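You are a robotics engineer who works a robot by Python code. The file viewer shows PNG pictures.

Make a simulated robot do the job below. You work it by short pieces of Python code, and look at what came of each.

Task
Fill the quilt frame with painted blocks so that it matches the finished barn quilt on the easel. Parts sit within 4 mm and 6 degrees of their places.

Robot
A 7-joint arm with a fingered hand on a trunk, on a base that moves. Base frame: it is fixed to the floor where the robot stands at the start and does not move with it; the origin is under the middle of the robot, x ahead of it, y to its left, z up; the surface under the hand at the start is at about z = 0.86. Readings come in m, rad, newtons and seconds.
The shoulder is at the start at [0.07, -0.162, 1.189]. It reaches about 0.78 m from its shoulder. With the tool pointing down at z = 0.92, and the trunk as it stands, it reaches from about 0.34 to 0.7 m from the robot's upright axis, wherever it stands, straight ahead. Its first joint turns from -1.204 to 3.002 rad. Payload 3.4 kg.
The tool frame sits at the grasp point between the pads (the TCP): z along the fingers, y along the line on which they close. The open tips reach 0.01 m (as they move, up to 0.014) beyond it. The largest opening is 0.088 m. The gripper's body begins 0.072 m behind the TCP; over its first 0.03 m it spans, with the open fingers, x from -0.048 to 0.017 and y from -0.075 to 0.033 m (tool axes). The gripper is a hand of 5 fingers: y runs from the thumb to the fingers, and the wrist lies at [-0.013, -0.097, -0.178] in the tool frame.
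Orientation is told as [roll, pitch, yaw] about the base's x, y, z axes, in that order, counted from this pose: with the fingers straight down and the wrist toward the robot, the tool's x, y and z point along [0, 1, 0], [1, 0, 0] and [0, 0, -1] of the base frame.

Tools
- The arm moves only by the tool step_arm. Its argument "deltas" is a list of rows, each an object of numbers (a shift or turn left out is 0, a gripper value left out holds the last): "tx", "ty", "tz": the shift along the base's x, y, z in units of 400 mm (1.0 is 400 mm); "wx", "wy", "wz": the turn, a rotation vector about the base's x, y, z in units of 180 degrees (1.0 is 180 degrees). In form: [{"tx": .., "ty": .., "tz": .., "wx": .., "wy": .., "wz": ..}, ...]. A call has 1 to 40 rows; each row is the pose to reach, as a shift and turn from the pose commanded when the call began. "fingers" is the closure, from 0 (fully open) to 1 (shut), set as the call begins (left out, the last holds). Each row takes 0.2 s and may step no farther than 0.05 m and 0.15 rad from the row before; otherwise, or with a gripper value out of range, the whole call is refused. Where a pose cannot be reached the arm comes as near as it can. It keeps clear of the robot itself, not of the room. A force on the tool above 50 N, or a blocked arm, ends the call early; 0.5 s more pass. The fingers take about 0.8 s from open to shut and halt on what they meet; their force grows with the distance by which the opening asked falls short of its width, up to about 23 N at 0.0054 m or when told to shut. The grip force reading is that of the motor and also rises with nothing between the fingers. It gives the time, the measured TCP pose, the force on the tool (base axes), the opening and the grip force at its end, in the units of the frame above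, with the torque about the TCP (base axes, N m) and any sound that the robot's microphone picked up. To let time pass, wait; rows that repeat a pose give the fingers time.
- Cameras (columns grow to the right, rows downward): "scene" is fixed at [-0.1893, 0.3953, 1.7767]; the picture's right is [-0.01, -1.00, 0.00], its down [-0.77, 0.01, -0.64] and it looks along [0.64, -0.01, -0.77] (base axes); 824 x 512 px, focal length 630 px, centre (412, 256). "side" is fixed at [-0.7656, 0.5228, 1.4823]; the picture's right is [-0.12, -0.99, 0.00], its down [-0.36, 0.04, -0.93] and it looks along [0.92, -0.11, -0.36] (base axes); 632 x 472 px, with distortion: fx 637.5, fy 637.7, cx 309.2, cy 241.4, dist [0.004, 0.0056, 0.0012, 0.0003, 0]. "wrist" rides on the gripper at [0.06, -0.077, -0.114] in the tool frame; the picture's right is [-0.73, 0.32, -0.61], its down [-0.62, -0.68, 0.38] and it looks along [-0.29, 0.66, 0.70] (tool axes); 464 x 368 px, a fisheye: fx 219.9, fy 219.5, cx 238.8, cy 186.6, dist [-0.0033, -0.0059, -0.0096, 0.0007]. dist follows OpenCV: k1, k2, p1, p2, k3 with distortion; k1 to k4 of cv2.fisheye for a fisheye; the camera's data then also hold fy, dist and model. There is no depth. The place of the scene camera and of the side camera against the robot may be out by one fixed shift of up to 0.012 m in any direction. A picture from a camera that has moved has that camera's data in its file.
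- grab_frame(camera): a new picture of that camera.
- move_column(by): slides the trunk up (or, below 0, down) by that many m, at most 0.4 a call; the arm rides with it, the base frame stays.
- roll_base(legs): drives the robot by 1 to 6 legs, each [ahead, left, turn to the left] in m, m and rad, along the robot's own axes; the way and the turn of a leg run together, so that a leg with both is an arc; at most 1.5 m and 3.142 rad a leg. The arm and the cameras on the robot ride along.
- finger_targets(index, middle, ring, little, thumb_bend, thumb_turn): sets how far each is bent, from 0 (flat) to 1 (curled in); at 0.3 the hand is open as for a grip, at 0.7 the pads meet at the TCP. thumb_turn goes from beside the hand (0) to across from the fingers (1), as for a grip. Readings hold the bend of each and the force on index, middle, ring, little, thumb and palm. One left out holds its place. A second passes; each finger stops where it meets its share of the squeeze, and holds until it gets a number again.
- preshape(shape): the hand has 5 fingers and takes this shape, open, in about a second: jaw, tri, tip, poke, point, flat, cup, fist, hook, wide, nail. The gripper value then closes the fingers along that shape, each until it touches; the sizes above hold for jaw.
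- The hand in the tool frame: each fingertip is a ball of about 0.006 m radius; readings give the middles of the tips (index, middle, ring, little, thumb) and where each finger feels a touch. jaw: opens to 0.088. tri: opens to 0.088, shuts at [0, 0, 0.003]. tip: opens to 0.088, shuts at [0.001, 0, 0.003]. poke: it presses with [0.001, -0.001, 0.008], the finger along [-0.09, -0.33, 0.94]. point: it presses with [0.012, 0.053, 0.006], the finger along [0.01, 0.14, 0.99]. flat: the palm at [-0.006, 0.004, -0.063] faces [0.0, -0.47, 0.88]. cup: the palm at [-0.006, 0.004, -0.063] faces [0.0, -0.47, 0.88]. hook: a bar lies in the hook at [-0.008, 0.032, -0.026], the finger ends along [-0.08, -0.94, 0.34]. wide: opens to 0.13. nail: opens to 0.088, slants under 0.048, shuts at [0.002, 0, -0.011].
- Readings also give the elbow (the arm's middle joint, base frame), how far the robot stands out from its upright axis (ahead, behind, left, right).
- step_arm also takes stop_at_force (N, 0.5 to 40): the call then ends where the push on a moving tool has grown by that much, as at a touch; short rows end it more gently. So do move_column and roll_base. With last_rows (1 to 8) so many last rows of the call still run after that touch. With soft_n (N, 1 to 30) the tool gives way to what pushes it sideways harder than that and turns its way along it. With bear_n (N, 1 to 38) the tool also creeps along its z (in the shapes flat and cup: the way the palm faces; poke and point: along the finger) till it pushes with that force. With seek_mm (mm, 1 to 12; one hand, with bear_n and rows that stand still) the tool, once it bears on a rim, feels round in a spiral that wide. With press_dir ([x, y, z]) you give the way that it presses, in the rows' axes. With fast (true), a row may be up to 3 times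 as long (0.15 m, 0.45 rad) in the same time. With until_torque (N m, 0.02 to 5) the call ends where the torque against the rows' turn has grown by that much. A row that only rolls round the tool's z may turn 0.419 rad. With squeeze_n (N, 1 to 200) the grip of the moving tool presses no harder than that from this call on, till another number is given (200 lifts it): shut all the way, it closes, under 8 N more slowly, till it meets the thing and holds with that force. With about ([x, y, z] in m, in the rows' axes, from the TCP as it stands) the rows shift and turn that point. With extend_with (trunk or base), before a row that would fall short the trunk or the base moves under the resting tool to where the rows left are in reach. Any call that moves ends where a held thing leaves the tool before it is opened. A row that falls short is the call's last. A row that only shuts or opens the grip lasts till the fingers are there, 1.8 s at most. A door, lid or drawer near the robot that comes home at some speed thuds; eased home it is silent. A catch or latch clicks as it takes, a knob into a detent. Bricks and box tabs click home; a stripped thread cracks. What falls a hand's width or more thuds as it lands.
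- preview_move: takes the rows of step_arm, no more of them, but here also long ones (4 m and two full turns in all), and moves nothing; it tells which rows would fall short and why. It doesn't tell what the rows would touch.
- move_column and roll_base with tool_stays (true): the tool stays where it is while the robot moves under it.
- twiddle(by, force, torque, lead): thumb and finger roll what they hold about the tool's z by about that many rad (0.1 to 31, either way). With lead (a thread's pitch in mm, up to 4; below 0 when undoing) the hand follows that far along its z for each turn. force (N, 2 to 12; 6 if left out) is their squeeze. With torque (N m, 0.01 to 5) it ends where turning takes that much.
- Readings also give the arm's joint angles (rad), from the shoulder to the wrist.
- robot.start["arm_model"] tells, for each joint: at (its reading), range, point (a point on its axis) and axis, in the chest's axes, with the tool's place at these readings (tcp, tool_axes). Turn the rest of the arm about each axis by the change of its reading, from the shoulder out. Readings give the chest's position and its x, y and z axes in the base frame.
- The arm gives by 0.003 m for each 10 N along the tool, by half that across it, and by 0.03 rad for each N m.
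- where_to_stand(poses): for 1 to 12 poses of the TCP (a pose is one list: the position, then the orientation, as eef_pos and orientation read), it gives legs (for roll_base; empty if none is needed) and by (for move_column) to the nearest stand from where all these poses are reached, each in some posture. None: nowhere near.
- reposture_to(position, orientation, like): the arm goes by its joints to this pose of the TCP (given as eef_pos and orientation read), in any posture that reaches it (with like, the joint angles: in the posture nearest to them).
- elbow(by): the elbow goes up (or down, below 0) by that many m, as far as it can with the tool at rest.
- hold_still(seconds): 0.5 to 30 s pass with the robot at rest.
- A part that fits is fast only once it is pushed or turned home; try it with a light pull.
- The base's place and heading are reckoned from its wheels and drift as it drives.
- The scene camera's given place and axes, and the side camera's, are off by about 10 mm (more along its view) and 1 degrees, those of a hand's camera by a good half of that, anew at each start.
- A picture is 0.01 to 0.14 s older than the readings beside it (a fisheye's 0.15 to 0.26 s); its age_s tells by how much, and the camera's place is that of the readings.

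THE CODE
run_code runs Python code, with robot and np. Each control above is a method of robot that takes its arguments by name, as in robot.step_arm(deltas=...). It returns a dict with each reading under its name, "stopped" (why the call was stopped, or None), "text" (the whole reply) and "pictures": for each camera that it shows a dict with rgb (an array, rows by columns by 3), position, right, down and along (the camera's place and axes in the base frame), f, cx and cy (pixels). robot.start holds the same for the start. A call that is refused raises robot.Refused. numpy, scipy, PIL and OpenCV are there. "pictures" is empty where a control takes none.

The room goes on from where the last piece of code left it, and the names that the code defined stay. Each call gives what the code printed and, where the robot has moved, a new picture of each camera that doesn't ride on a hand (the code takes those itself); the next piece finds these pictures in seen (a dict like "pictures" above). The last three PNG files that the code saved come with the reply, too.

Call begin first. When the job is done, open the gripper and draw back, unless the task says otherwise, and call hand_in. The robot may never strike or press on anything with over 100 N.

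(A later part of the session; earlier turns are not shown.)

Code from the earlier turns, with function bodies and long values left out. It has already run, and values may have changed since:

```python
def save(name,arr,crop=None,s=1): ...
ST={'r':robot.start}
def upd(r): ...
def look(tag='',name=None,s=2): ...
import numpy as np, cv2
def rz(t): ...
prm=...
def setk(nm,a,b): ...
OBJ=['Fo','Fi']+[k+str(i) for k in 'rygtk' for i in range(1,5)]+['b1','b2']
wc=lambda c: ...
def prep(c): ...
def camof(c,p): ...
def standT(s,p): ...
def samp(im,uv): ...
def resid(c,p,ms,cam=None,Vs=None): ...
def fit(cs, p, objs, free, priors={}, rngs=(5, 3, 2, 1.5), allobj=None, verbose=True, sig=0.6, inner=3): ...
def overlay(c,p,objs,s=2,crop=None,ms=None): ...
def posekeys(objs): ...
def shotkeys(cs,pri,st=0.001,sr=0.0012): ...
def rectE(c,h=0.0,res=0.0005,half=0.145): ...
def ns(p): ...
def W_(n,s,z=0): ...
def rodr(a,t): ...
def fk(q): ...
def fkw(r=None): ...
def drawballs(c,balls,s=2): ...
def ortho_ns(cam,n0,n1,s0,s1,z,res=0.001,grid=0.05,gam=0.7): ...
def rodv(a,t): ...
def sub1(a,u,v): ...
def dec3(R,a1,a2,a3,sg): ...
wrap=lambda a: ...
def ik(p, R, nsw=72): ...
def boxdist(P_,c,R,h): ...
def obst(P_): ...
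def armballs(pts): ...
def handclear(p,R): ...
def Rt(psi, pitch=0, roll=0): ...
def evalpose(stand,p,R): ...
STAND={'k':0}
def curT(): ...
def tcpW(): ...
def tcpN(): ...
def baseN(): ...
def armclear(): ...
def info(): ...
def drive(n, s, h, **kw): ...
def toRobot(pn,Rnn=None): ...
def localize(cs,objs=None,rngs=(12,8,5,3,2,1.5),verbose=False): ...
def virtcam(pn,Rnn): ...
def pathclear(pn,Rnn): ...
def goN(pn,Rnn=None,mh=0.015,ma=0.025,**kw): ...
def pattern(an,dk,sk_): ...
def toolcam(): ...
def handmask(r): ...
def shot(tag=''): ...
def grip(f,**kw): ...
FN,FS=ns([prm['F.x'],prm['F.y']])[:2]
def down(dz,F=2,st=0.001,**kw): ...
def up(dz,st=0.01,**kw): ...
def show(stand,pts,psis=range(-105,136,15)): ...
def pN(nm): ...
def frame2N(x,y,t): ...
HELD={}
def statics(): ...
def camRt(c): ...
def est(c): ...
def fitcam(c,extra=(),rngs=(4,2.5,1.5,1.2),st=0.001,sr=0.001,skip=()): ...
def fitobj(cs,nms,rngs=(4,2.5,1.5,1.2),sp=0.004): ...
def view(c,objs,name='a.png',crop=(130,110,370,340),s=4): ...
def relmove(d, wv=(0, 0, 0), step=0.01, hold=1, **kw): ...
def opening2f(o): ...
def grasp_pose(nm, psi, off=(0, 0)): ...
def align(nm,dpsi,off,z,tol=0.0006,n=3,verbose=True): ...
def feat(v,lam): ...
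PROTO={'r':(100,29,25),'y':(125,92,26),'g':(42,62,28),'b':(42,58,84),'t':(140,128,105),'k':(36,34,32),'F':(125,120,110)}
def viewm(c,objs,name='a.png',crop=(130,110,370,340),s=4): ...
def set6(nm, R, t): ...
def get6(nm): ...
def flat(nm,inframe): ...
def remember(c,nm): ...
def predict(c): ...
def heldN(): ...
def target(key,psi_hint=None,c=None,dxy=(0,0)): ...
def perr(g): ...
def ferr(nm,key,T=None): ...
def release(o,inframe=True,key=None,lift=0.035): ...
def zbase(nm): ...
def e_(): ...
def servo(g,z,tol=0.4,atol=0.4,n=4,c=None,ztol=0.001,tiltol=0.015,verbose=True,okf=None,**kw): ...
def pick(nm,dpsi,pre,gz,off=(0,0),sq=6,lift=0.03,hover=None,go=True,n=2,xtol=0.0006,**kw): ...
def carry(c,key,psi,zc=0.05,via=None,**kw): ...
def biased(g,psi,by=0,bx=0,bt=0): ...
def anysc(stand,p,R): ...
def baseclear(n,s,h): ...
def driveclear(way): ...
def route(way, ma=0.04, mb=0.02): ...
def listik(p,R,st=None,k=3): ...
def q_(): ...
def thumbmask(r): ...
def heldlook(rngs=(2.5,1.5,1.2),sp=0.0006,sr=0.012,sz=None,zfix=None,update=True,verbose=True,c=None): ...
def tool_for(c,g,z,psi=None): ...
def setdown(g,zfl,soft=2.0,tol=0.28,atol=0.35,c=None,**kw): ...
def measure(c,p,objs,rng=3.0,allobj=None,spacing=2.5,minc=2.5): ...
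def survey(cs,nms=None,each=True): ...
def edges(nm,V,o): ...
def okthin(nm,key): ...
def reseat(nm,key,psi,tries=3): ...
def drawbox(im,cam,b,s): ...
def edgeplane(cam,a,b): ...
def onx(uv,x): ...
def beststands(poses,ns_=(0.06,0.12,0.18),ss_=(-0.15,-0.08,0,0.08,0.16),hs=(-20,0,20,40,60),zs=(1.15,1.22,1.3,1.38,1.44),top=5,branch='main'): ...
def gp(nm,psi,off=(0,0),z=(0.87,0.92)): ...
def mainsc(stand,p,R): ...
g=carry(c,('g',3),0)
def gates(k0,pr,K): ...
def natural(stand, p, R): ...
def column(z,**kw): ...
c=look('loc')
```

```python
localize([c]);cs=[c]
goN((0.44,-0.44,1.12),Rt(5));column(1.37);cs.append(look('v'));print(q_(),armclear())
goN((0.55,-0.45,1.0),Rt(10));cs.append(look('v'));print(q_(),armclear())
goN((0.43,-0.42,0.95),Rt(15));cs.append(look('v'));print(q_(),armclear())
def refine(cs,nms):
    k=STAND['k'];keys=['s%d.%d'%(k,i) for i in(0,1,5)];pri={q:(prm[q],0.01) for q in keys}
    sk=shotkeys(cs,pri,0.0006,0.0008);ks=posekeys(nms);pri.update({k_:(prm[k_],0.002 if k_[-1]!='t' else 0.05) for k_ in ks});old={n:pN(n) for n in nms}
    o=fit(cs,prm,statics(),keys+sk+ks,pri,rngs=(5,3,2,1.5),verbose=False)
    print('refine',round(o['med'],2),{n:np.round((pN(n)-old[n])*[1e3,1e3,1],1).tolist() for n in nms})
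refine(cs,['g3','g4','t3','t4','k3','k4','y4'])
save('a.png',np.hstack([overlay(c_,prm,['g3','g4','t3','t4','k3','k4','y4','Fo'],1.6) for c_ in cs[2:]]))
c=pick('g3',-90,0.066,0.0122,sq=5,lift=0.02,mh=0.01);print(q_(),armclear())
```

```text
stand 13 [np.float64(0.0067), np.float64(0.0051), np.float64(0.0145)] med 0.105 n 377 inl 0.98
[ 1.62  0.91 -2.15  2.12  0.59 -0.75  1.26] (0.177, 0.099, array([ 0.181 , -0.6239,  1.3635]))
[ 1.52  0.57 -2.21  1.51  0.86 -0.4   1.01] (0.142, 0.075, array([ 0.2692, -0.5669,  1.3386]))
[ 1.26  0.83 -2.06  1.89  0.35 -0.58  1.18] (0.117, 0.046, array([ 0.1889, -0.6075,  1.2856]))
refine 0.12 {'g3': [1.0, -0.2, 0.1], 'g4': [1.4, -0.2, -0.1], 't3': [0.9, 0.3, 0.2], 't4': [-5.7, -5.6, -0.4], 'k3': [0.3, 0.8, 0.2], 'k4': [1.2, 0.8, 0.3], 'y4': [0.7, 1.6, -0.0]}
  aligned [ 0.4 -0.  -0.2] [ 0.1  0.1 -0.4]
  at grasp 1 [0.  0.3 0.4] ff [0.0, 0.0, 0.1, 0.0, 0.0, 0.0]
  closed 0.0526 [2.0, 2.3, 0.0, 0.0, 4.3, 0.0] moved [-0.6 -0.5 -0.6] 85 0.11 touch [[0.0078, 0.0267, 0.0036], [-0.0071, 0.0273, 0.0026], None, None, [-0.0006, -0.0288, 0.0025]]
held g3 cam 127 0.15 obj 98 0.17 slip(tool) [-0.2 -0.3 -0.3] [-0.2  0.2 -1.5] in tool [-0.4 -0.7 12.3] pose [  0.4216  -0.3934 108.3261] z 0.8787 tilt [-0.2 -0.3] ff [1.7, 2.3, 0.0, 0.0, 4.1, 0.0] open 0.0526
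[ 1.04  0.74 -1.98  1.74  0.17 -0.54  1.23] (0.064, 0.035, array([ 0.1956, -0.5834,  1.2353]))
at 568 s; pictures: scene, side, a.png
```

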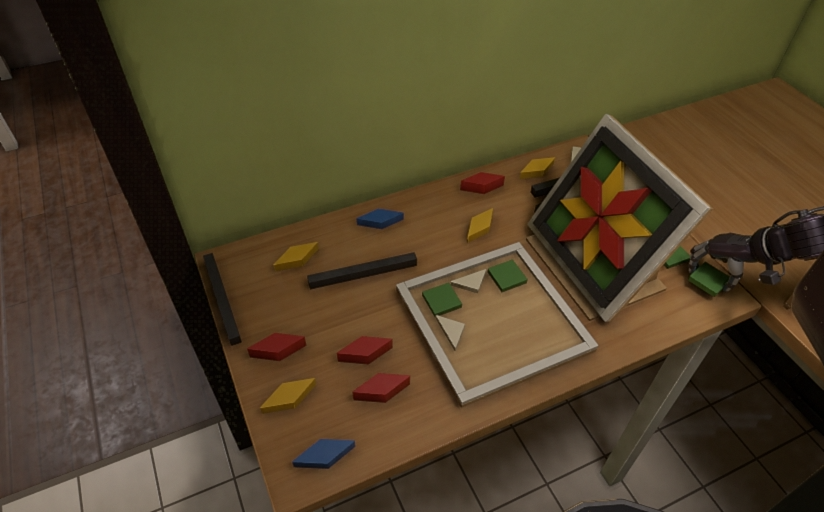

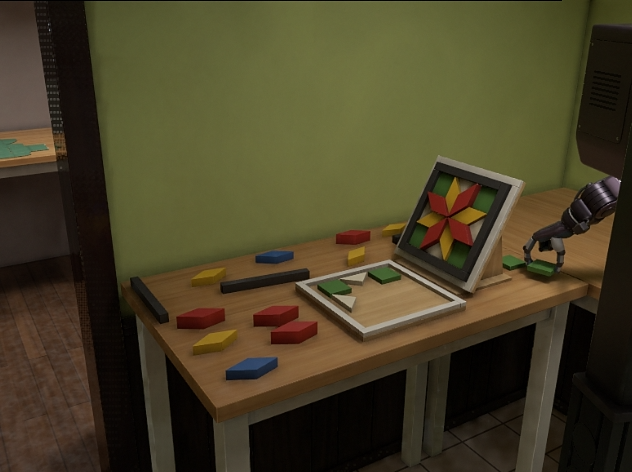

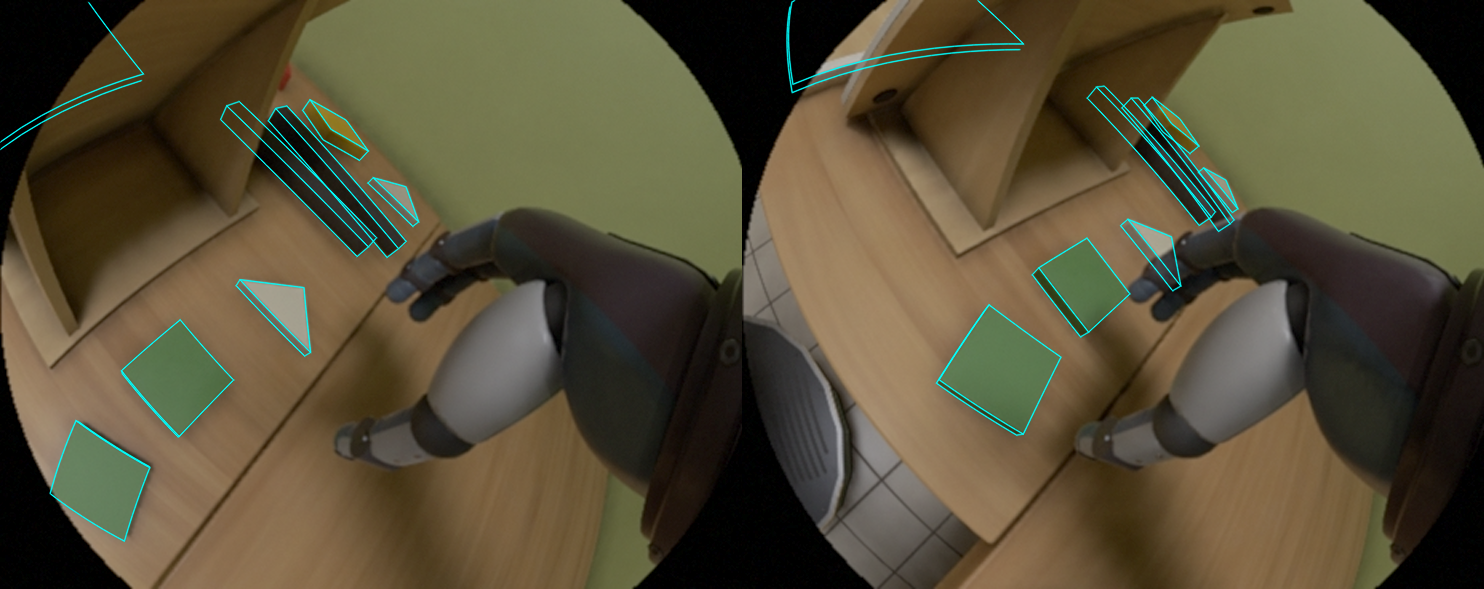

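```python
for st in[(0.05,0.22,0,1.36),(0.05,0.3,-10,1.34),(0.0,0.25,0,1.32),(0.08,0.3,-15,1.36)]:
    print(st)
    for nm,p,psi in[('NR',(FN-0.068,FS-0.068),0),('NL',(FN-0.068,FS+0.068),0),('near',(FN-0.08,FS),0),('rightT',(FN,FS-0.079),90),('farbar',(FN+0.106,FS),0),('nearbar',(FN-0.106,FS),0)]:
        print('  ',nm,natural(st,(*p,0.883),Rt(psi)),round(handclear(np.array([*p,0.883]),Rt(psi)),3))
```

```text
(0.05, 0.22, 0, 1.36)
   NR (array([ 0.93,  1.1 , -1.92,  1.8 , -0.05, -0.68,  1.77]), np.float64(0.115), np.float64(0.65), array([ 0.24, -0.2 ,  1.25]), 'worst cl', np.float64(0.115)) 0.062
   NL (array([ 1.01,  0.76, -2.05,  1.9 ,  0.03, -1.07,  1.9 ]), np.float64(0.115), np.float64(0.34), array([ 0.32, -0.13,  1.22]), 'worst cl', np.float64(0.115)) 0.19
   near (array([ 0.95,  0.97, -1.98,  1.91, -0.05, -0.91,  1.83]), np.float64(0.115), np.float64(0.5), array([ 0.27, -0.18,  1.24]), 'worst cl', np.float64(0.115)) 0.125
   rightT (array([ 0.88,  0.73, -1.39,  0.7 ,  2.18, -1.14, -1.97]), np.float64(0.019), np.float64(0.27), array([ 0.31, -0.12,  1.21]), 'worst cl', np.float64(0.019)) 0.031
   farbar (array([ 1.15,  0.6 , -2.  ,  1.15,  0.53, -0.48,  1.45]), np.float64(0.115), np.float64(0.57), array([ 0.36, -0.09,  1.24]), 'worst cl', np.float64(0.115)) 0.125
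   nearbar (array([ 0.95,  0.99, -2.05,  1.98, -0.13, -0.97,  1.9 ]), np.float64(0.115), np.float64(0.45), array([ 0.27, -0.18,  1.24]), 'worst cl', np.float64(0.115)) 0.125
(0.05, 0.3, -10, 1.34)
   NR (array([ 1.16,  1.04, -2.07,  1.65,  0.13, -0.43,  1.57]), np.float64(0.115), np.float64(0.49), array([ 0.2 , -0.15,  1.26]), 'worst cl', np.float64(0.083)) 0.062
   NL (array([ 1.05,  0.83, -1.96,  1.86,  0.12, -0.86,  1.63]), np.float64(0.115), np.float64(0.55), array([ 0.24, -0.11,  1.22]), 'worst cl', np.float64(0.094)) 0.19
   near (array([ 1.07,  0.99, -1.99,  1.82,  0.09, -0.67,  1.6 ]), np.float64(0.115), np.float64(0.57), array([ 0.21, -0.14,  1.24]), 'worst cl', np.float64(0.115)) 0.125
   rightT None 0.031
   farbar (array([ 1.2 ,  0.49, -2.02,  0.94,  1.01, -0.32,  0.89]), np.float64(0.115), np.float64(0.55), array([ 0.33, -0.04,  1.23]), 'worst cl', np.float64(0.115)) 0.125
   nearbar (array([ 1.08,  1.03, -2.05,  1.89, -0.01, -0.71,  1.68]), np.float64(0.115), np.float64(0.51), array([ 0.2 , -0.14,  1.24]), 'worst cl', np.float64(0.115)) 0.125
(0.0, 0.25, 0, 1.32)
   NR (array([ 1.13,  1.13, -1.97,  1.73,  0.22, -0.55,  1.55]), np.float64(0.115), np.float64(0.6), array([ 0.2 , -0.18,  1.24]), 'worst cl', np.float64(0.115)) 0.062
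   NL (array([ 1.1 ,  0.85, -1.94,  1.87,  0.21, -0.95,  1.69]), np.float64(0.115), np.float64(0.46), array([ 0.26, -0.13,  1.21]), 'worst cl', np.float64(0.048)) 0.19
   near (array([ 1.14,  1.02, -2.01,  1.87,  0.15, -0.78,  1.69]), np.float64(0.115), np.float64(0.55), array([ 0.23, -0.16,  1.23]), 'worst cl', np.float64(0.113)) 0.125
   rightT None 0.031
   farbar (array([ 1.23,  0.56, -1.99,  0.95,  1.01, -0.39,  0.97]), np.float64(0.115), np.float64(0.57), array([ 0.32, -0.05,  1.22]), 'worst cl', np.float64(0.115)) 0.125
   nearbar (array([ 1.03,  1.09, -1.92,  1.95,  0.1 , -0.83,  1.67]), np.float64(0.115), np.float64(0.56), array([ 0.21, -0.17,  1.23]), 'worst cl', np.float64(0.115)) 0.125
(0.08, 0.3, -15, 1.36)
   NR (array([ 1.03,  0.99, -1.95,  1.63,  0.11, -0.44,  1.47]), np.float64(0.115), np.float64(0.62), array([ 0.2 , -0.15,  1.25]), 'worst cl', np.float64(0.096)) 0.062
   NL (array([ 1.01,  0.75, -2.  ,  1.84,  0.04, -0.87,  1.65]), np.float64(0.115), np.float64(0.55), array([ 0.25, -0.11,  1.22]), 'worst cl', np.float64(0.11)) 0.19
   near (array([ 1.04,  0.91, -2.02,  1.8 ,  0.  , -0.67,  1.63]), np.float64(0.115), np.float64(0.55), array([ 0.21, -0.14,  1.24]), 'worst cl', np.float64(0.115)) 0.125
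   rightT None 0.031
   farbar (array([ 1.14,  0.43, -1.96,  0.96,  0.86, -0.34,  0.95]), np.float64(0.115), np.float64(0.6), array([ 0.33, -0.04,  1.23]), 'worst cl', np.float64(0.115)) 0.125
   nearbar (array([ 0.93,  0.98, -1.93,  1.87, -0.04, -0.7 ,  1.59]), np.float64(0.115), np.float64(0.64), array([ 0.19, -0.15,  1.24]), 'worst cl', np.float64(0.115)) 0.125
at 568 s; pictures: none, as the robot has not moved
```

```python
def toframe(st=(0.05,0.24,0),z=1.35):
    p,R=tcpN()
    column(1.44);goN((p[0],min(p[1],-0.44),tcpN()[0][2]),None) if p[1]>-0.435 else None
    b=baseN();pe=np.array([b[0],b[1],0])+rz(np.radians(b[2]))@[0.44,-0.16,0]
    goN((pe[0],min(pe[1],-0.44),1.2),Rt(b[2]+15),step=0.035);print(q_(),armclear())
    route([(min(b[0],st[0]),b[1],b[2]),(min(b[0],st[0]),b[1],st[2]),(min(b[0],st[0]),st[1],st[2]),st])
    c=look('loc')
    if HELD: shotkeys([c],{});predict(c)
    localize([c],objs=statics())
    goN((0.52,0.06,1.1),Rt(5),step=0.035);column(z);c2=look('loc')
    if HELD: shotkeys([c2],{});predict(c2)
    localize([c2],objs=statics());info()
    return heldlook() if HELD else c2
goN((0.42,-0.44,0.93),Rt(12),step=0.02)
c=toframe()
g=carry(c,('g',2),0)
c,e=servo(g,prm['zf']+0.014,n=4,tol=0.8,atol=0.7);print(q_(),armclear())
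c,e=setdown(g,prm['zf'],c=c);c=release(0.060,key=('g',2))
print(reseat('g3',('g',2),0))
```

```text
[ 1.65  1.1  -1.93  2.29  0.79 -1.    1.19] (0.294, 0.18, array([ 0.1305, -0.6394,  1.4457]))
route clearance 0.025 0.016 tcp z 1.199
Traceback (most recent call last):
  File "code77", line 16, in <module>
    c=toframe()
  File "code77", line 7, in toframe
    route([(min(b[0],st[0]),b[1],b[2]),(min(b[0],st[0]),b[1],st[2]),(min(b[0],st[0]),st[1],st[2]),st])
    ~~~~~^^^^^^^^^^^^^^^^^^^^^^^^^^^^^^^^^^^^^^^^^^^^^^^^^^^^^^^^^^^^^^^^^^^^^^^^^^^^^^^^^^^^^^^^^^^^^
  File "code53", line 22, in route
    if a<ma or b<mb or tcpN()[0][2]<0.93: raise RuntimeError('route not clear')
                                          ^^^^^^^^^^^^^^^^^^^^^^^^^^^^^^^^^^^^^
RuntimeError: route not clear
at 572 s; pictures: scene, side
```

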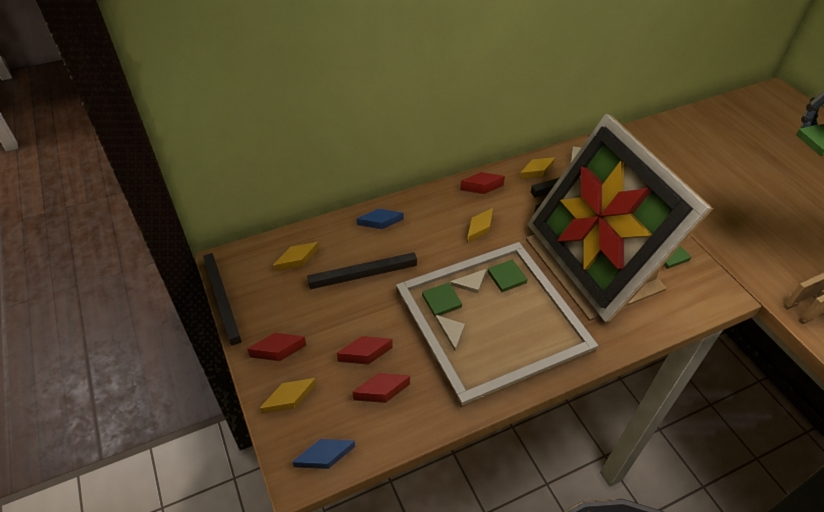

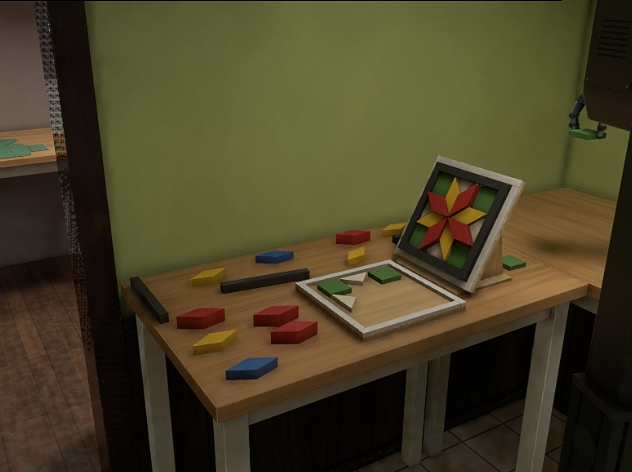

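```python
def toframe(st=(0.05,0.24,0),z=1.35):
    p,R=tcpN()
    if p[2]<1.15:
        if p[1]>-0.435: goN((p[0],-0.44,p[2]),None,step=0.02,mh=0.005)
        column(1.44)
    b=baseN();pe=np.array([b[0],b[1],0])+rz(np.radians(b[2]))@[0.46,-0.16,0]
    goN((pe[0],min(pe[1],-0.44),1.225),Rt(b[2]+15),step=0.035);print(q_(),armclear())
    n_=min(b[0],st[0])
    route([(n_,b[1]+0.04,b[2]),(n_,b[1]+0.04,st[2]),(n_,st[1],st[2]),st],mb=0.008,ma=0.035 if not HELD or HELD['nm'][0]!='k' else -0.03)
    c=look('loc')
    if HELD: shotkeys([c],{});predict(c)
    localize([c],objs=statics())
    goN((0.52,0.06,1.1),Rt(5),step=0.035);column(z);c2=look('loc')
    if HELD: shotkeys([c2],{});predict(c2)
    localize([c2],objs=statics());info()
    return heldlook() if HELD else c2
c=toframe()
g=carry(c,('g',2),0)
c,e=servo(g,prm['zf']+0.014,n=4,tol=0.8,atol=0.7);print(q_(),armclear())
c,e=setdown(g,prm['zf'],c=c);c=release(0.060,key=('g',2))
print(reseat('g3',('g',2),0))
```

```text
[ 1.71  1.07 -1.9   2.23  0.91 -1.02  1.13] (0.313, 0.203, array([ 0.1396, -0.6371,  1.4582]))
route clearance 0.053 0.016 tcp z 1.227
stand 17 [np.float64(0.0101), np.float64(0.009), np.float64(0.0147)] med 0.151 n 890 inl 0.92
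stand 17 [np.float64(0.0086), np.float64(0.0068), np.float64(0.0145)] med 0.165 n 996 inl 0.9
t 584.2 tcpN [0.5176 0.0584 1.0114] rpy [0.  0.1 4.6] F [0.1, -0.2, 0.1] open 0.0515 ff [1.8, 2.5, 0.1, 0.0, 4.3, 0.0] q [1.363, 0.998, -1.948, 2.066, 0.471, -0.955, 1.452] clear (0.188, 0.214, array([ 0.3062, -0.1661,  1.3052])) base [0.052 0.24  0.005 1.355]
held g3 cam 947 0.15 obj 47 0.19 slip(tool) [ 0.1  0.4 -0.1] [ 0.2 -0.1  0.1] in tool [-0.3 -0.3 12.2] pose [ 0.5182  0.0578 95.0357] z 0.9988 tilt [ 0.3 -0.3] ff [1.8, 2.5, 0.0, 0.1, 4.4, 0.0] open 0.0515
t 586.6 tcpN [ 0.4487 -0.053   0.9305] rpy [-0.1 -0.1 -0.1] F [-0.5, 0.8, 0.0] open 0.0518 ff [1.9, 2.4, 0.0, 0.0, 4.4, 0.0] q [1.061, 1.262, -1.948, 1.976, 0.082, -0.688, 1.614] clear (0.156, 0.077, array([ 0.2211, -0.207 ,  1.2872])) base [0.052 0.24  0.005 1.355]
  servo 3 (-1.51 0.61 -0.21|34.5) (1.84 -1.03 -0.51|0.2) (-0.50 0.15 -0.21|0.8) tilt [ 0.1 -0.9] F [-0.09, -0.32, 0.08] in tool [-0.2 -0.4 12.5]
[ 1.01  1.19 -1.98  1.87 -0.03 -0.64  1.73] (0.138, 0.064, array([ 0.2338, -0.1999,  1.2686]))
  servo 2 (-0.50 0.15 -0.21|11.8) (0.73 0.89 0.29|-0.1) tilt [ 0.4 -0.3] F [-0.14, 0.26, 0.47] in tool [-0.2 -0.3 12.4]
  servo 11 (-0.41 -0.49 -0.07|0.3) (-0.59 0.01 -0.45|-0.4) (-0.67 0.07 -0.62|-0.4) (-0.57 -0.09 -0.00|-0.7) (-0.92 0.11 0.14|-0.2) (-0.01 -0.07 0.21|0.3) tilt [-0.2 -0.1] F [-0.19, -0.03, -0.09] in tool [-0.3 -0.5 12.2]
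  released ff [0.1, 0.1, 0.0, 0.0, 0.1, 0.0] open 0.0612
  shift on release [ 0.13 -0.08  0.08] after lift [-0.11  0.08  0.11] 79 0.12
  error [-0.12  0.    0.32]
True
at 608 s; pictures: scene, side
```

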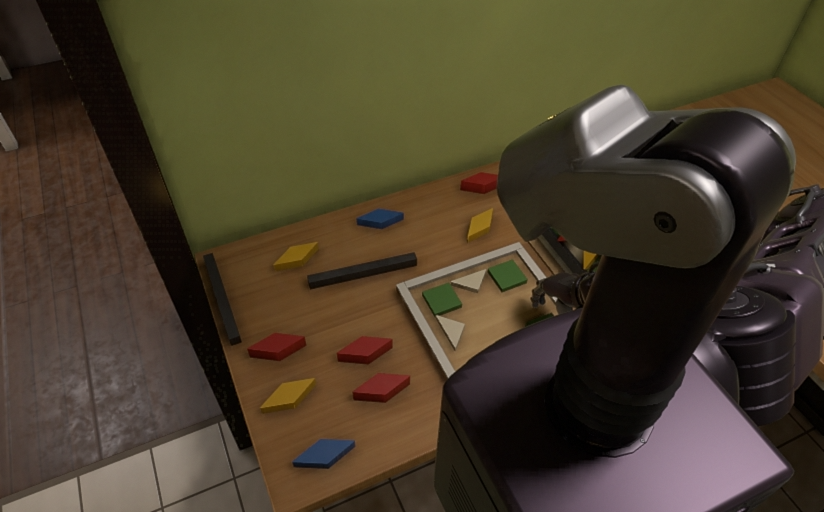

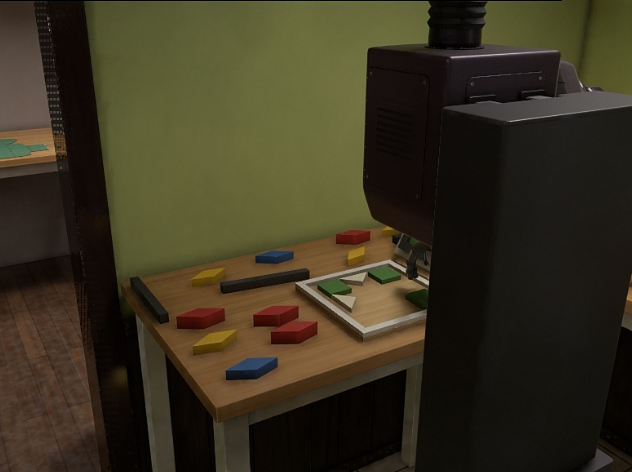

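```python
def toright(st=(0.06,-0.14,-20),z=1.37):
    p,R=tcpN();b=baseN()
    if p[2]<0.97: up(0.97-p[2],0.02)
    pe=np.array([b[0],b[1],0])+rz(np.radians(b[2]))@[0.45,-0.17,0]
    goN((pe[0],pe[1],1.2-(1.44-b[3])),Rt(b[2]+10),step=0.035);column(1.44)
    if tcpN()[0][2]<1.19: up(1.2-tcpN()[0][2],0.02)
    b=baseN();n_=min(b[0],0.06)
    route([(n_,b[1],b[2]),(n_,st[1]+0.03,b[2]),(n_,st[1]+0.03,st[2]),(st[0],st[1],st[2])],mb=0.012)
    c=look('loc');localize([c],objs=statics());info();return c
c=toright();cs=[c]
goN((0.47,-0.45,1.12),Rt(5));column(1.37);cs.append(look('v'))
goN((0.51,-0.44,0.94),Rt(0));cs.append(look('v'));print(q_(),armclear())
refine(cs,['g4','t3','t4'])
c=pick('g4',-90,0.064,0.0122,off=(-0.012,0),sq=6,lift=0.015,mh=0.01);print(q_(),armclear())
view(c,['g4']);
```

```text
route clearance 0.076 0.038 tcp z 1.193
stand 20 [np.float64(0.0097), np.float64(0.0083), np.float64(0.0213)] med 0.118 n 299 inl 0.97
t 619.6 tcpN [ 0.4364 -0.4481  1.1933] rpy [-0.   0.1 -9.1] F [-0.9, -0.1, -0.2] open 0.0615 ff [0.1, 0.0, 0.0, 0.0, 0.0, 0.0] q [1.59, 1.087, -1.861, 2.264, 0.778, -1.072, 1.239] clear (0.271, 0.163, array([ 0.1494, -0.617 ,  1.4324])) base [  0.064  -0.141 -19.311   1.438]
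[ 1.18  0.74 -1.89  1.6   0.49 -0.61  1.19] (0.105, 0.059, array([ 0.229 , -0.5662,  1.2647]))
refine 0.11 {'g4': [-0.4, 0.3, -0.1], 't3': [-0.3, 0.2, -0.1], 't4': [-0.3, -1.4, 0.3]}
  aligned [-0.4 -0.4 -0.5] [ 0.1 -0.1 -0.1]
  at grasp 4 [-0.5 -0.  -0.4] ff [0.1, 0.1, 0.1, 0.0, 0.1, 0.1]
  closed 0.0499 [2.4, 3.1, 0.1, 0.1, 5.4, 0.0] moved [-0.1  0.2 -0.5] 84 0.09 touch [[0.0086, 0.0267, 0.0032], [-0.0069, 0.0262, 0.0028], None, None, [0.0003, -0.0283, 0.0026]]
held g4 cam 243 0.15 obj 113 0.09 slip(tool) [-0.1 -0.2  0.1] [ 0.3 -0.5 -0.3] in tool [11.3 -0.2 11.5] pose [ 0.5143 -0.3844 88.5833] z 0.8738 tilt [0.3 0.6] ff [2.5, 3.0, 0.0, 0.0, 5.4, 0.0] open 0.0499
[ 1.01  0.58 -1.83  1.45  0.33 -0.64  1.31] (0.062, 0.015, array([ 0.2442, -0.5287,  1.2171]))
at 639 s; pictures: scene, side, a.png
```

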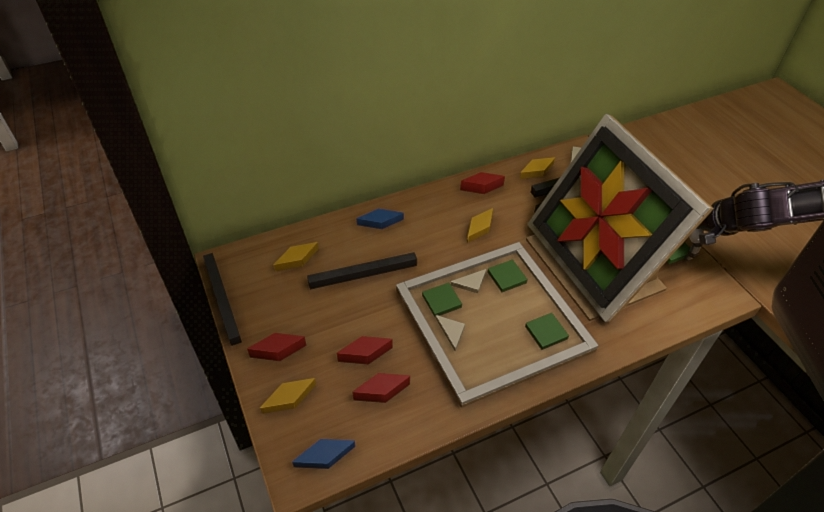

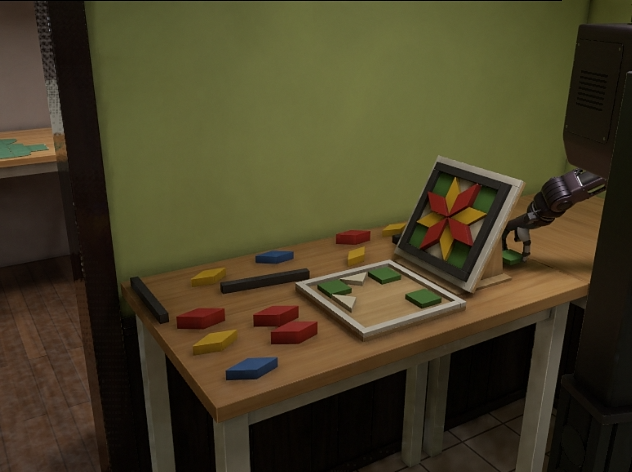

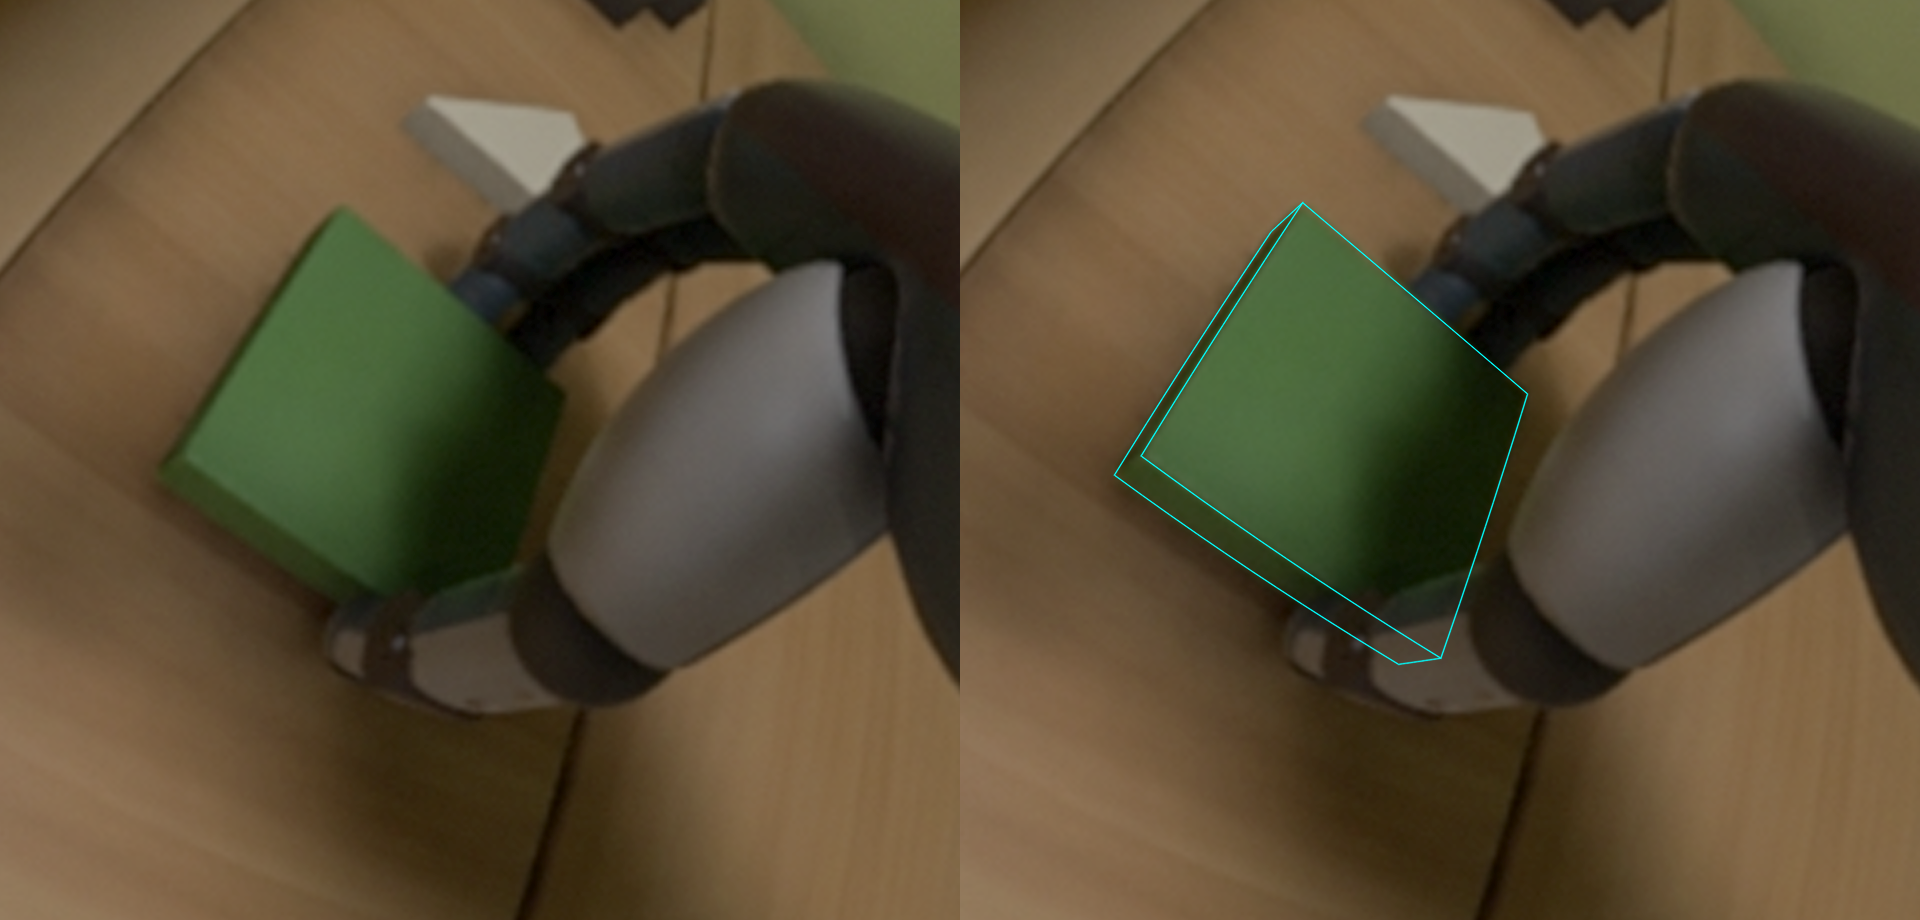

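```python
c=toframe()
g=carry(c,('g',1),0)
c,e=servo(g,prm['zf']+0.014,n=4,tol=0.8,atol=0.7);print(q_(),armclear())
c,e=setdown(g,prm['zf'],c=c,soft=2.5);c=release(0.060,key=('g',1))
print(reseat('g4',('g',1),0))
```

```text
[ 1.62  1.09 -1.78  2.24  0.92 -1.06  1.08] (0.297, 0.181, array([ 0.1501, -0.6157,  1.4428]))
route clearance 0.052 0.038 tcp z 1.226
stand 24 [np.float64(0.0088), np.float64(0.0088), np.float64(0.0225)] med 0.155 n 908 inl 0.91
stand 24 [np.float64(0.0085), np.float64(0.0093), np.float64(0.0236)] med 0.167 n 1002 inl 0.91
t 655.6 tcpN [0.5198 0.061  1.0066] rpy [-0.  -0.   5.1] F [0.4, -0.4, -0.6] open 0.0504 ff [2.5, 2.9, 0.0, 0.0, 5.4, 0.0] q [1.309, 1.004, -1.855, 2.072, 0.496, -0.986, 1.396] clear (0.174, 0.215, array([ 0.3041, -0.1706,  1.2881])) base [0.053 0.237 0.07  1.345]
held g4 cam 960 0.16 obj 102 0.16 slip(tool) [0.3 0.  0.5] [ 0.4 -0.3 -0.3] in tool [11.6 -0.1 12. ] pose [ 0.518   0.0707 95.487 ] z 0.9945 tilt [0.6 1. ] ff [2.5, 2.9, 0.1, 0.1, 5.4, 0.0] open 0.0504
t 657.4 tcpN [0.4497 0.072  0.9331] rpy [ 0.3 -0.1 -0.3] F [-0.9, -0.2, -0.4] open 0.052 ff [2.2, 3.0, 0.1, 0.0, 5.2, 0.0] q [1.028, 0.963, -1.89, 2.133, 0.126, -1.127, 1.703] clear (0.152, 0.194, array([ 0.2887, -0.1627,  1.2354])) base [0.053 0.237 0.07  1.346]
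  servo 3 (-2.01 -0.72 0.75|35.8) (-0.25 -0.83 -0.10|0.9) (0.12 0.37 -0.38|-0.7) tilt [-0.1  1.9] F [0.18, 0.25, 0.02] in tool [11.2 -0.4 12.2]
[ 0.94  0.9  -1.88  2.01  0.06 -1.09  1.75] (0.147, 0.184, array([ 0.2903, -0.1502,  1.2133]))
  servo 2 (0.12 0.37 -0.38|10.3) (0.02 0.10 0.01|-0.5) tilt [0.2 1.8] F [0.44, 0.33, -0.22] in tool [11.3 -0.3 12.1]
  servo 9 (-0.09 -0.87 0.20|0.5) (-0.11 -0.92 0.22|0.4) (-0.84 -0.31 0.61|0.7) (-0.77 -0.03 0.45|0.6) (0.65 0.94 -0.25|0.2) (-0.29 -0.17 -0.23|0.6) tilt [-0.2  1.6] F [-0.05, 0.26, -0.3] in tool [11.1 -0.3 12. ]
  released ff [0.0, 0.1, 0.1, 0.1, 0.0, 0.1] open 0.0602
  shift on release [-0.17  0.12 -0.23] after lift [ 0.13  0.08 -0.09] 100 0.15
  error [-0.16 -0.08 -0.32]
True
at 677 s; pictures: scene, side
```

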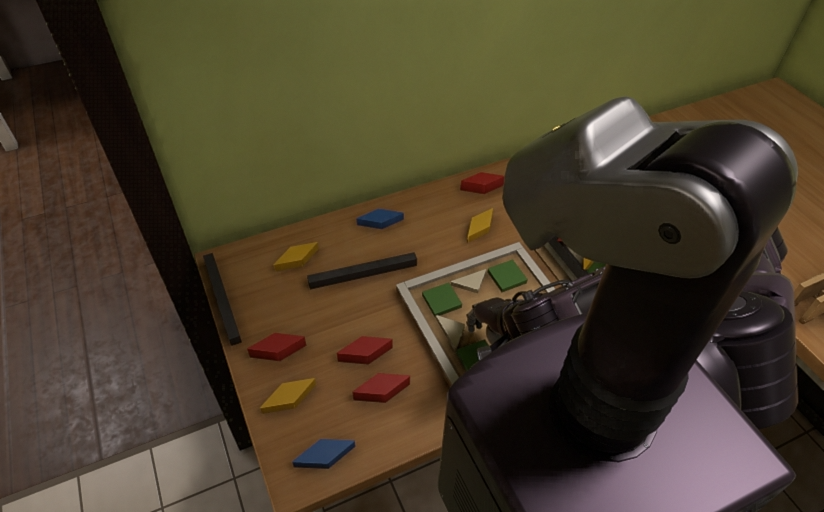

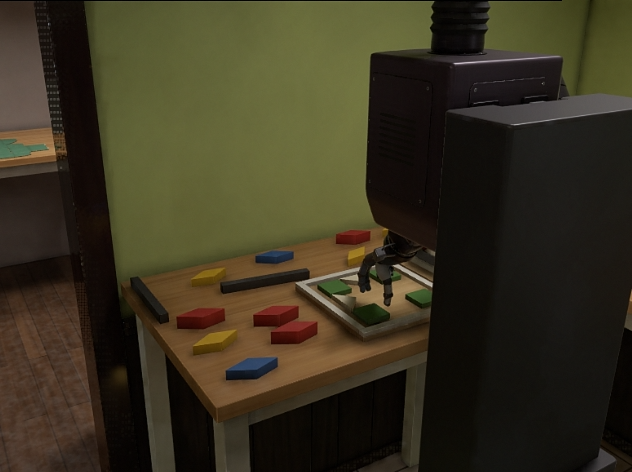

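```python
g_,R=grasp_pose('t3',1.3,(0,0.004));print(natural((0.12,-0.14,-12,1.34),(g_[0],g_[1],0.87),R))
c=toright((0.12,-0.14,-12));cs=[c]
goN((0.56,-0.46,1.12),Rt(5));column(1.34);cs.append(look('v'))
goN((0.61,-0.44,0.94),Rt(2));cs.append(look('v'));print(q_(),armclear())
refine(cs,['t3','t4','k3','k4'])
c=pick('t3',0,0.044,0.0120,off=(0,0.004),sq=3.5,lift=0.02,mh=0.01);print(q_(),armclear())
view(c,['t3']);
```

```text
(array([ 1.17,  0.63, -2.02,  1.36,  0.41, -0.5 ,  1.41]), np.float64(0.068), np.float64(0.55), array([ 0.35, -0.52,  1.22]), 'worst cl', np.float64(0.041))
route clearance 0.09 0.038 tcp z 1.207
stand 27 [np.float64(0.0083), np.float64(0.0089), np.float64(0.0264)] med 0.107 n 398 inl 0.94
t 688.0 tcpN [ 0.5256 -0.403   1.2062] rpy [ 0.2  0.1 -2.1] F [-0.2, 0.7, 0.3] open 0.0602 ff [0.0, 0.0, 0.0, 0.1, 0.0, 0.1] q [1.532, 1.103, -1.759, 2.276, 0.808, -1.117, 1.206] clear (0.257, 0.137, array([ 0.262 , -0.6091,  1.431 ])) base [  0.12   -0.141 -12.087   1.443]
[ 1.2   0.84 -1.81  1.59  0.64 -0.62  1.05] (0.105, 0.064, array([ 0.3165, -0.5671,  1.2494]))
refine 0.13 {'t3': [-0.2, -0.9, 0.0], 't4': [0.4, -0.1, -0.6], 'k3': [0.2, -0.3, -0.0], 'k4': [-0.5, -0.7, 0.0]}
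  aligned [-0.4  0.5  0.3] [-0.   0.1 -0.1]
  at grasp 1 [-0.1  0.1 -0.4] ff [0.0, 0.1, 0.0, 0.0, 0.1, 0.0]
  closed 0.0287 [2.4, 2.0, 0.0, 0.0, 3.9, 0.0] moved [-0.4 -0.  -0.1] 58 0.1 touch [[0.0038, 0.0155, 0.0041], [-0.0046, 0.0164, 0.0032], None, None, [0.0, -0.018, 0.0022]]
held t3 cam 357 0.22 obj 77 0.1 slip(tool) [ 0.1 -0.  -0.1] [ 0.  -0.  -0.1] in tool [-0.2 -4.3 11.6] pose [ 0.6124 -0.4025  1.2933] z 0.8788 tilt [-0.  0.] ff [2.5, 2.0, 0.0, 0.0, 3.7, 0.1] open 0.0287
[ 1.07  0.7  -1.77  1.46  0.5  -0.62  1.16] (0.068, 0.04, array([ 0.3335, -0.5355,  1.2109]))
at 706 s; pictures: scene, side, a.png
```

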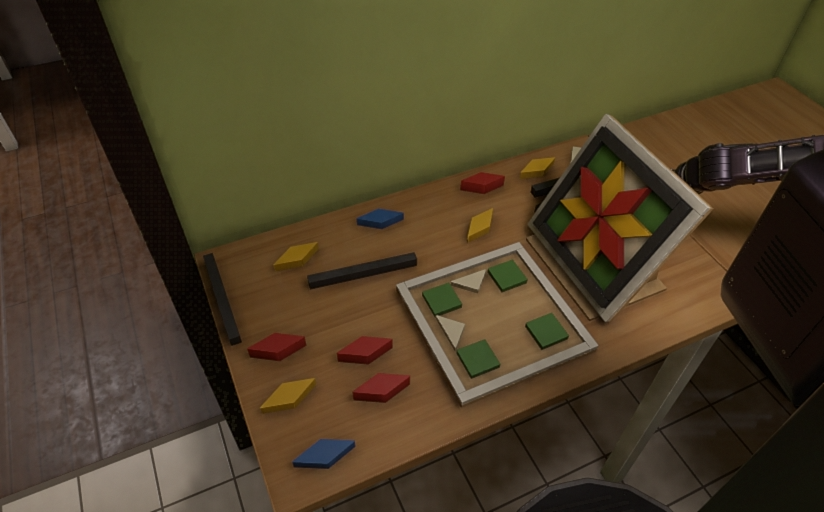

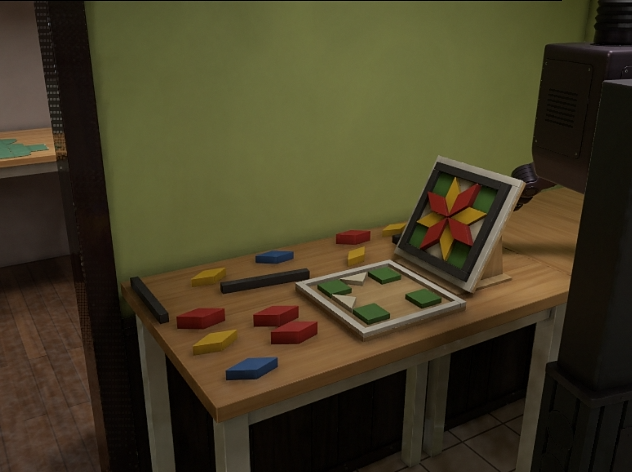

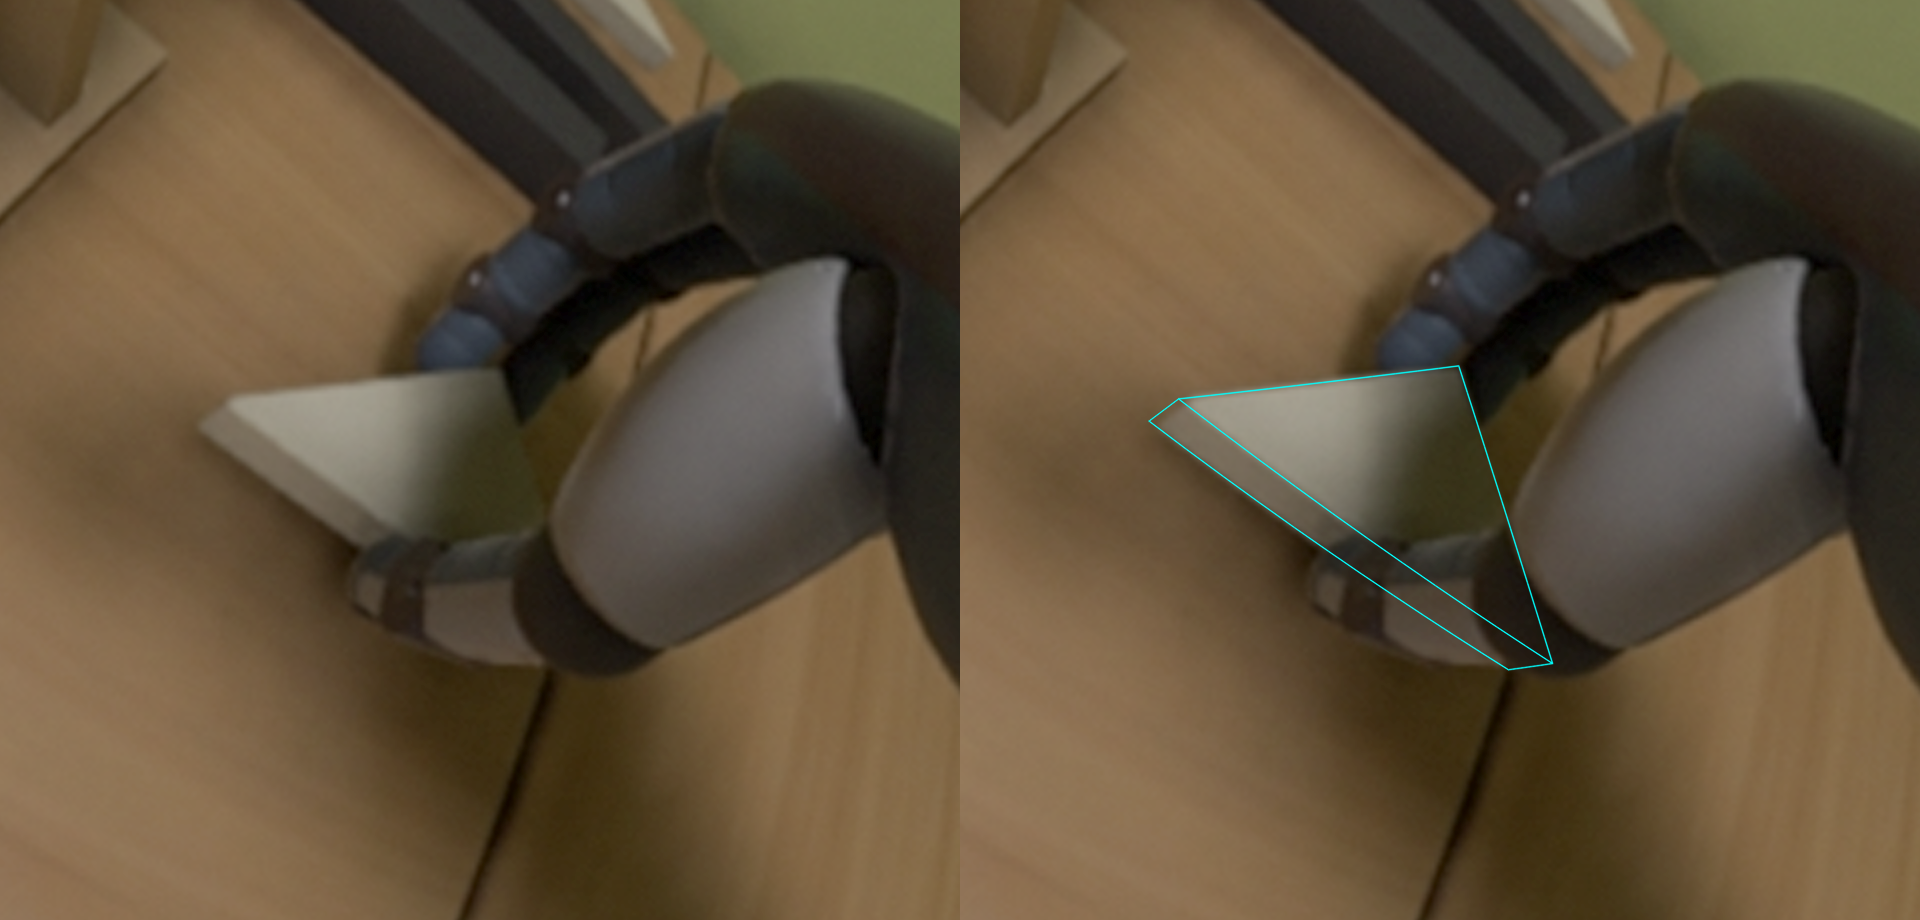

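```python
c=toframe()
KT=dict(sr=0.025,sp=0.001,sz=0.0003)
c=heldlook(**KT)
g=carry(c,('t',2),0);gb=biased(g,0,by=0.25)
c,e=servo(gb,prm['zf']+0.014,n=5,tol=0.7,atol=1.0,**KT);print(q_(),armclear(),ST['r']['finger forces'])
c,e=servo(gb,prm['zf']+0.008,n=3,tol=0.9,atol=1.0,c=c,**KT)
c,e=setdown(gb,prm['zf'],c=c,soft=1.5,**KT);c=release(0.040,key=('t',2))
print(reseat('t3',('t',2),0))
```

```text
[ 1.64  1.21 -1.77  2.18  1.01 -0.99  0.9 ] (0.295, 0.177, array([ 0.2271, -0.6178,  1.4376]))
route clearance 0.052 0.038 tcp z 1.226
stand 31 [np.float64(0.0082), np.float64(0.0092), np.float64(0.0253)] med 0.128 n 1038 inl 0.87
stand 31 [np.float64(0.0075), np.float64(0.0108), np.float64(0.0258)] med 0.176 n 1147 inl 0.91
t 722.2 tcpN [0.5208 0.0614 1.0197] rpy [ 0.1 -0.2  5.2] F [-0.4, -0.5, -0.7] open 0.0285 ff [2.5, 2.4, 0.0, 0.0, 3.7, 0.0] q [1.299, 1.016, -1.834, 2.077, 0.503, -0.986, 1.381] clear (0.183, 0.221, array([ 0.3013, -0.1675,  1.2965])) base [0.052 0.243 0.139 1.354]
held t3 cam 1113 0.17 obj 34 0.13 slip(tool) [-0.1 -0.  -0. ] [-0.1  0.   0.1] in tool [-0.2 -4.4 11.5] pose [0.5162 0.06   4.8907] z 1.0079 tilt [ 0.1 -0.2] ff [2.5, 2.4, 0.0, 0.0, 3.7, 0.0] open 0.0285
held t3 cam 1108 0.17 obj 34 0.12 slip(tool) [-0. -0. -0.] [-0.2  0.1  0. ] in tool [-0.2 -4.4 11.5] pose [0.5162 0.06   4.8869] z 1.0079 tilt [ 0.2 -0.5] ff [2.5, 2.4, 0.0, 0.1, 3.7, 0.0] open 0.0285
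t 724.8 tcpN [0.4388 0.0151 0.9315] rpy [-0.1  0.2 -0.1] F [0.4, 0.0, -0.4] open 0.0287 ff [2.5, 2.4, 0.0, 0.1, 3.6, 0.0] q [0.963, 1.138, -1.857, 2.096, 0.075, -0.939, 1.644] clear (0.173, 0.139, array([ 0.2458, -0.1884,  1.2588])) base [0.052 0.243 0.139 1.354]
  servo 4 (-1.03 -1.11 -0.14|35.8) (-0.50 0.93 -0.17|0.0) (0.77 -0.47 -0.17|-0.3) (0.15 0.22 0.17|-0.0) tilt [-0.3  0. ] F [-0.22, 0.16, -0.27] in tool [-0.3 -4.4 11.5]
[ 0.93  1.07 -1.89  1.98 -0.   -0.89  1.72] (0.163, 0.132, array([ 0.2547, -0.1802,  1.2416])) [2.6, 2.4, 0.0, 0.0, 3.6, 0.0]
  servo 3 (0.15 0.22 0.17|6.0) (0.19 -0.01 -0.20|-1.0) (-0.06 0.28 0.32|-0.3) tilt [-0.4  0. ] F [0.1, -0.41, -0.57] in tool [-0.4 -4.3 11.5]
  servo 2 (-0.06 0.28 0.32|4.7) (0.02 -0.45 0.03|0.5) tilt [-0.6 -0.1] F [-0.07, -0.22, 0.13] in tool [-0.3 -4.2 11.5]
  servo 9 (-1.01 0.92 0.14|0.1) (-0.67 0.03 0.11|0.7) (-0.70 -0.01 0.08|0.7) (-0.66 -0.01 0.10|0.7) (0.89 0.76 0.14|-0.0) (0.15 0.17 0.09|-0.4) tilt [-0.5  0.9] F [0.4, -0.16, 0.3] in tool [-0.1 -4.8 11.7]
  released ff [0.0, 0.0, 0.1, 0.0, 0.1, 0.1] open 0.0411
  shift on release [-0.06  0.06  0.33] after lift [-0.2   0.29  0.25] 84 0.12
  error [0.2  0.46 0.34]
True
at 747 s; pictures: scene, side
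```

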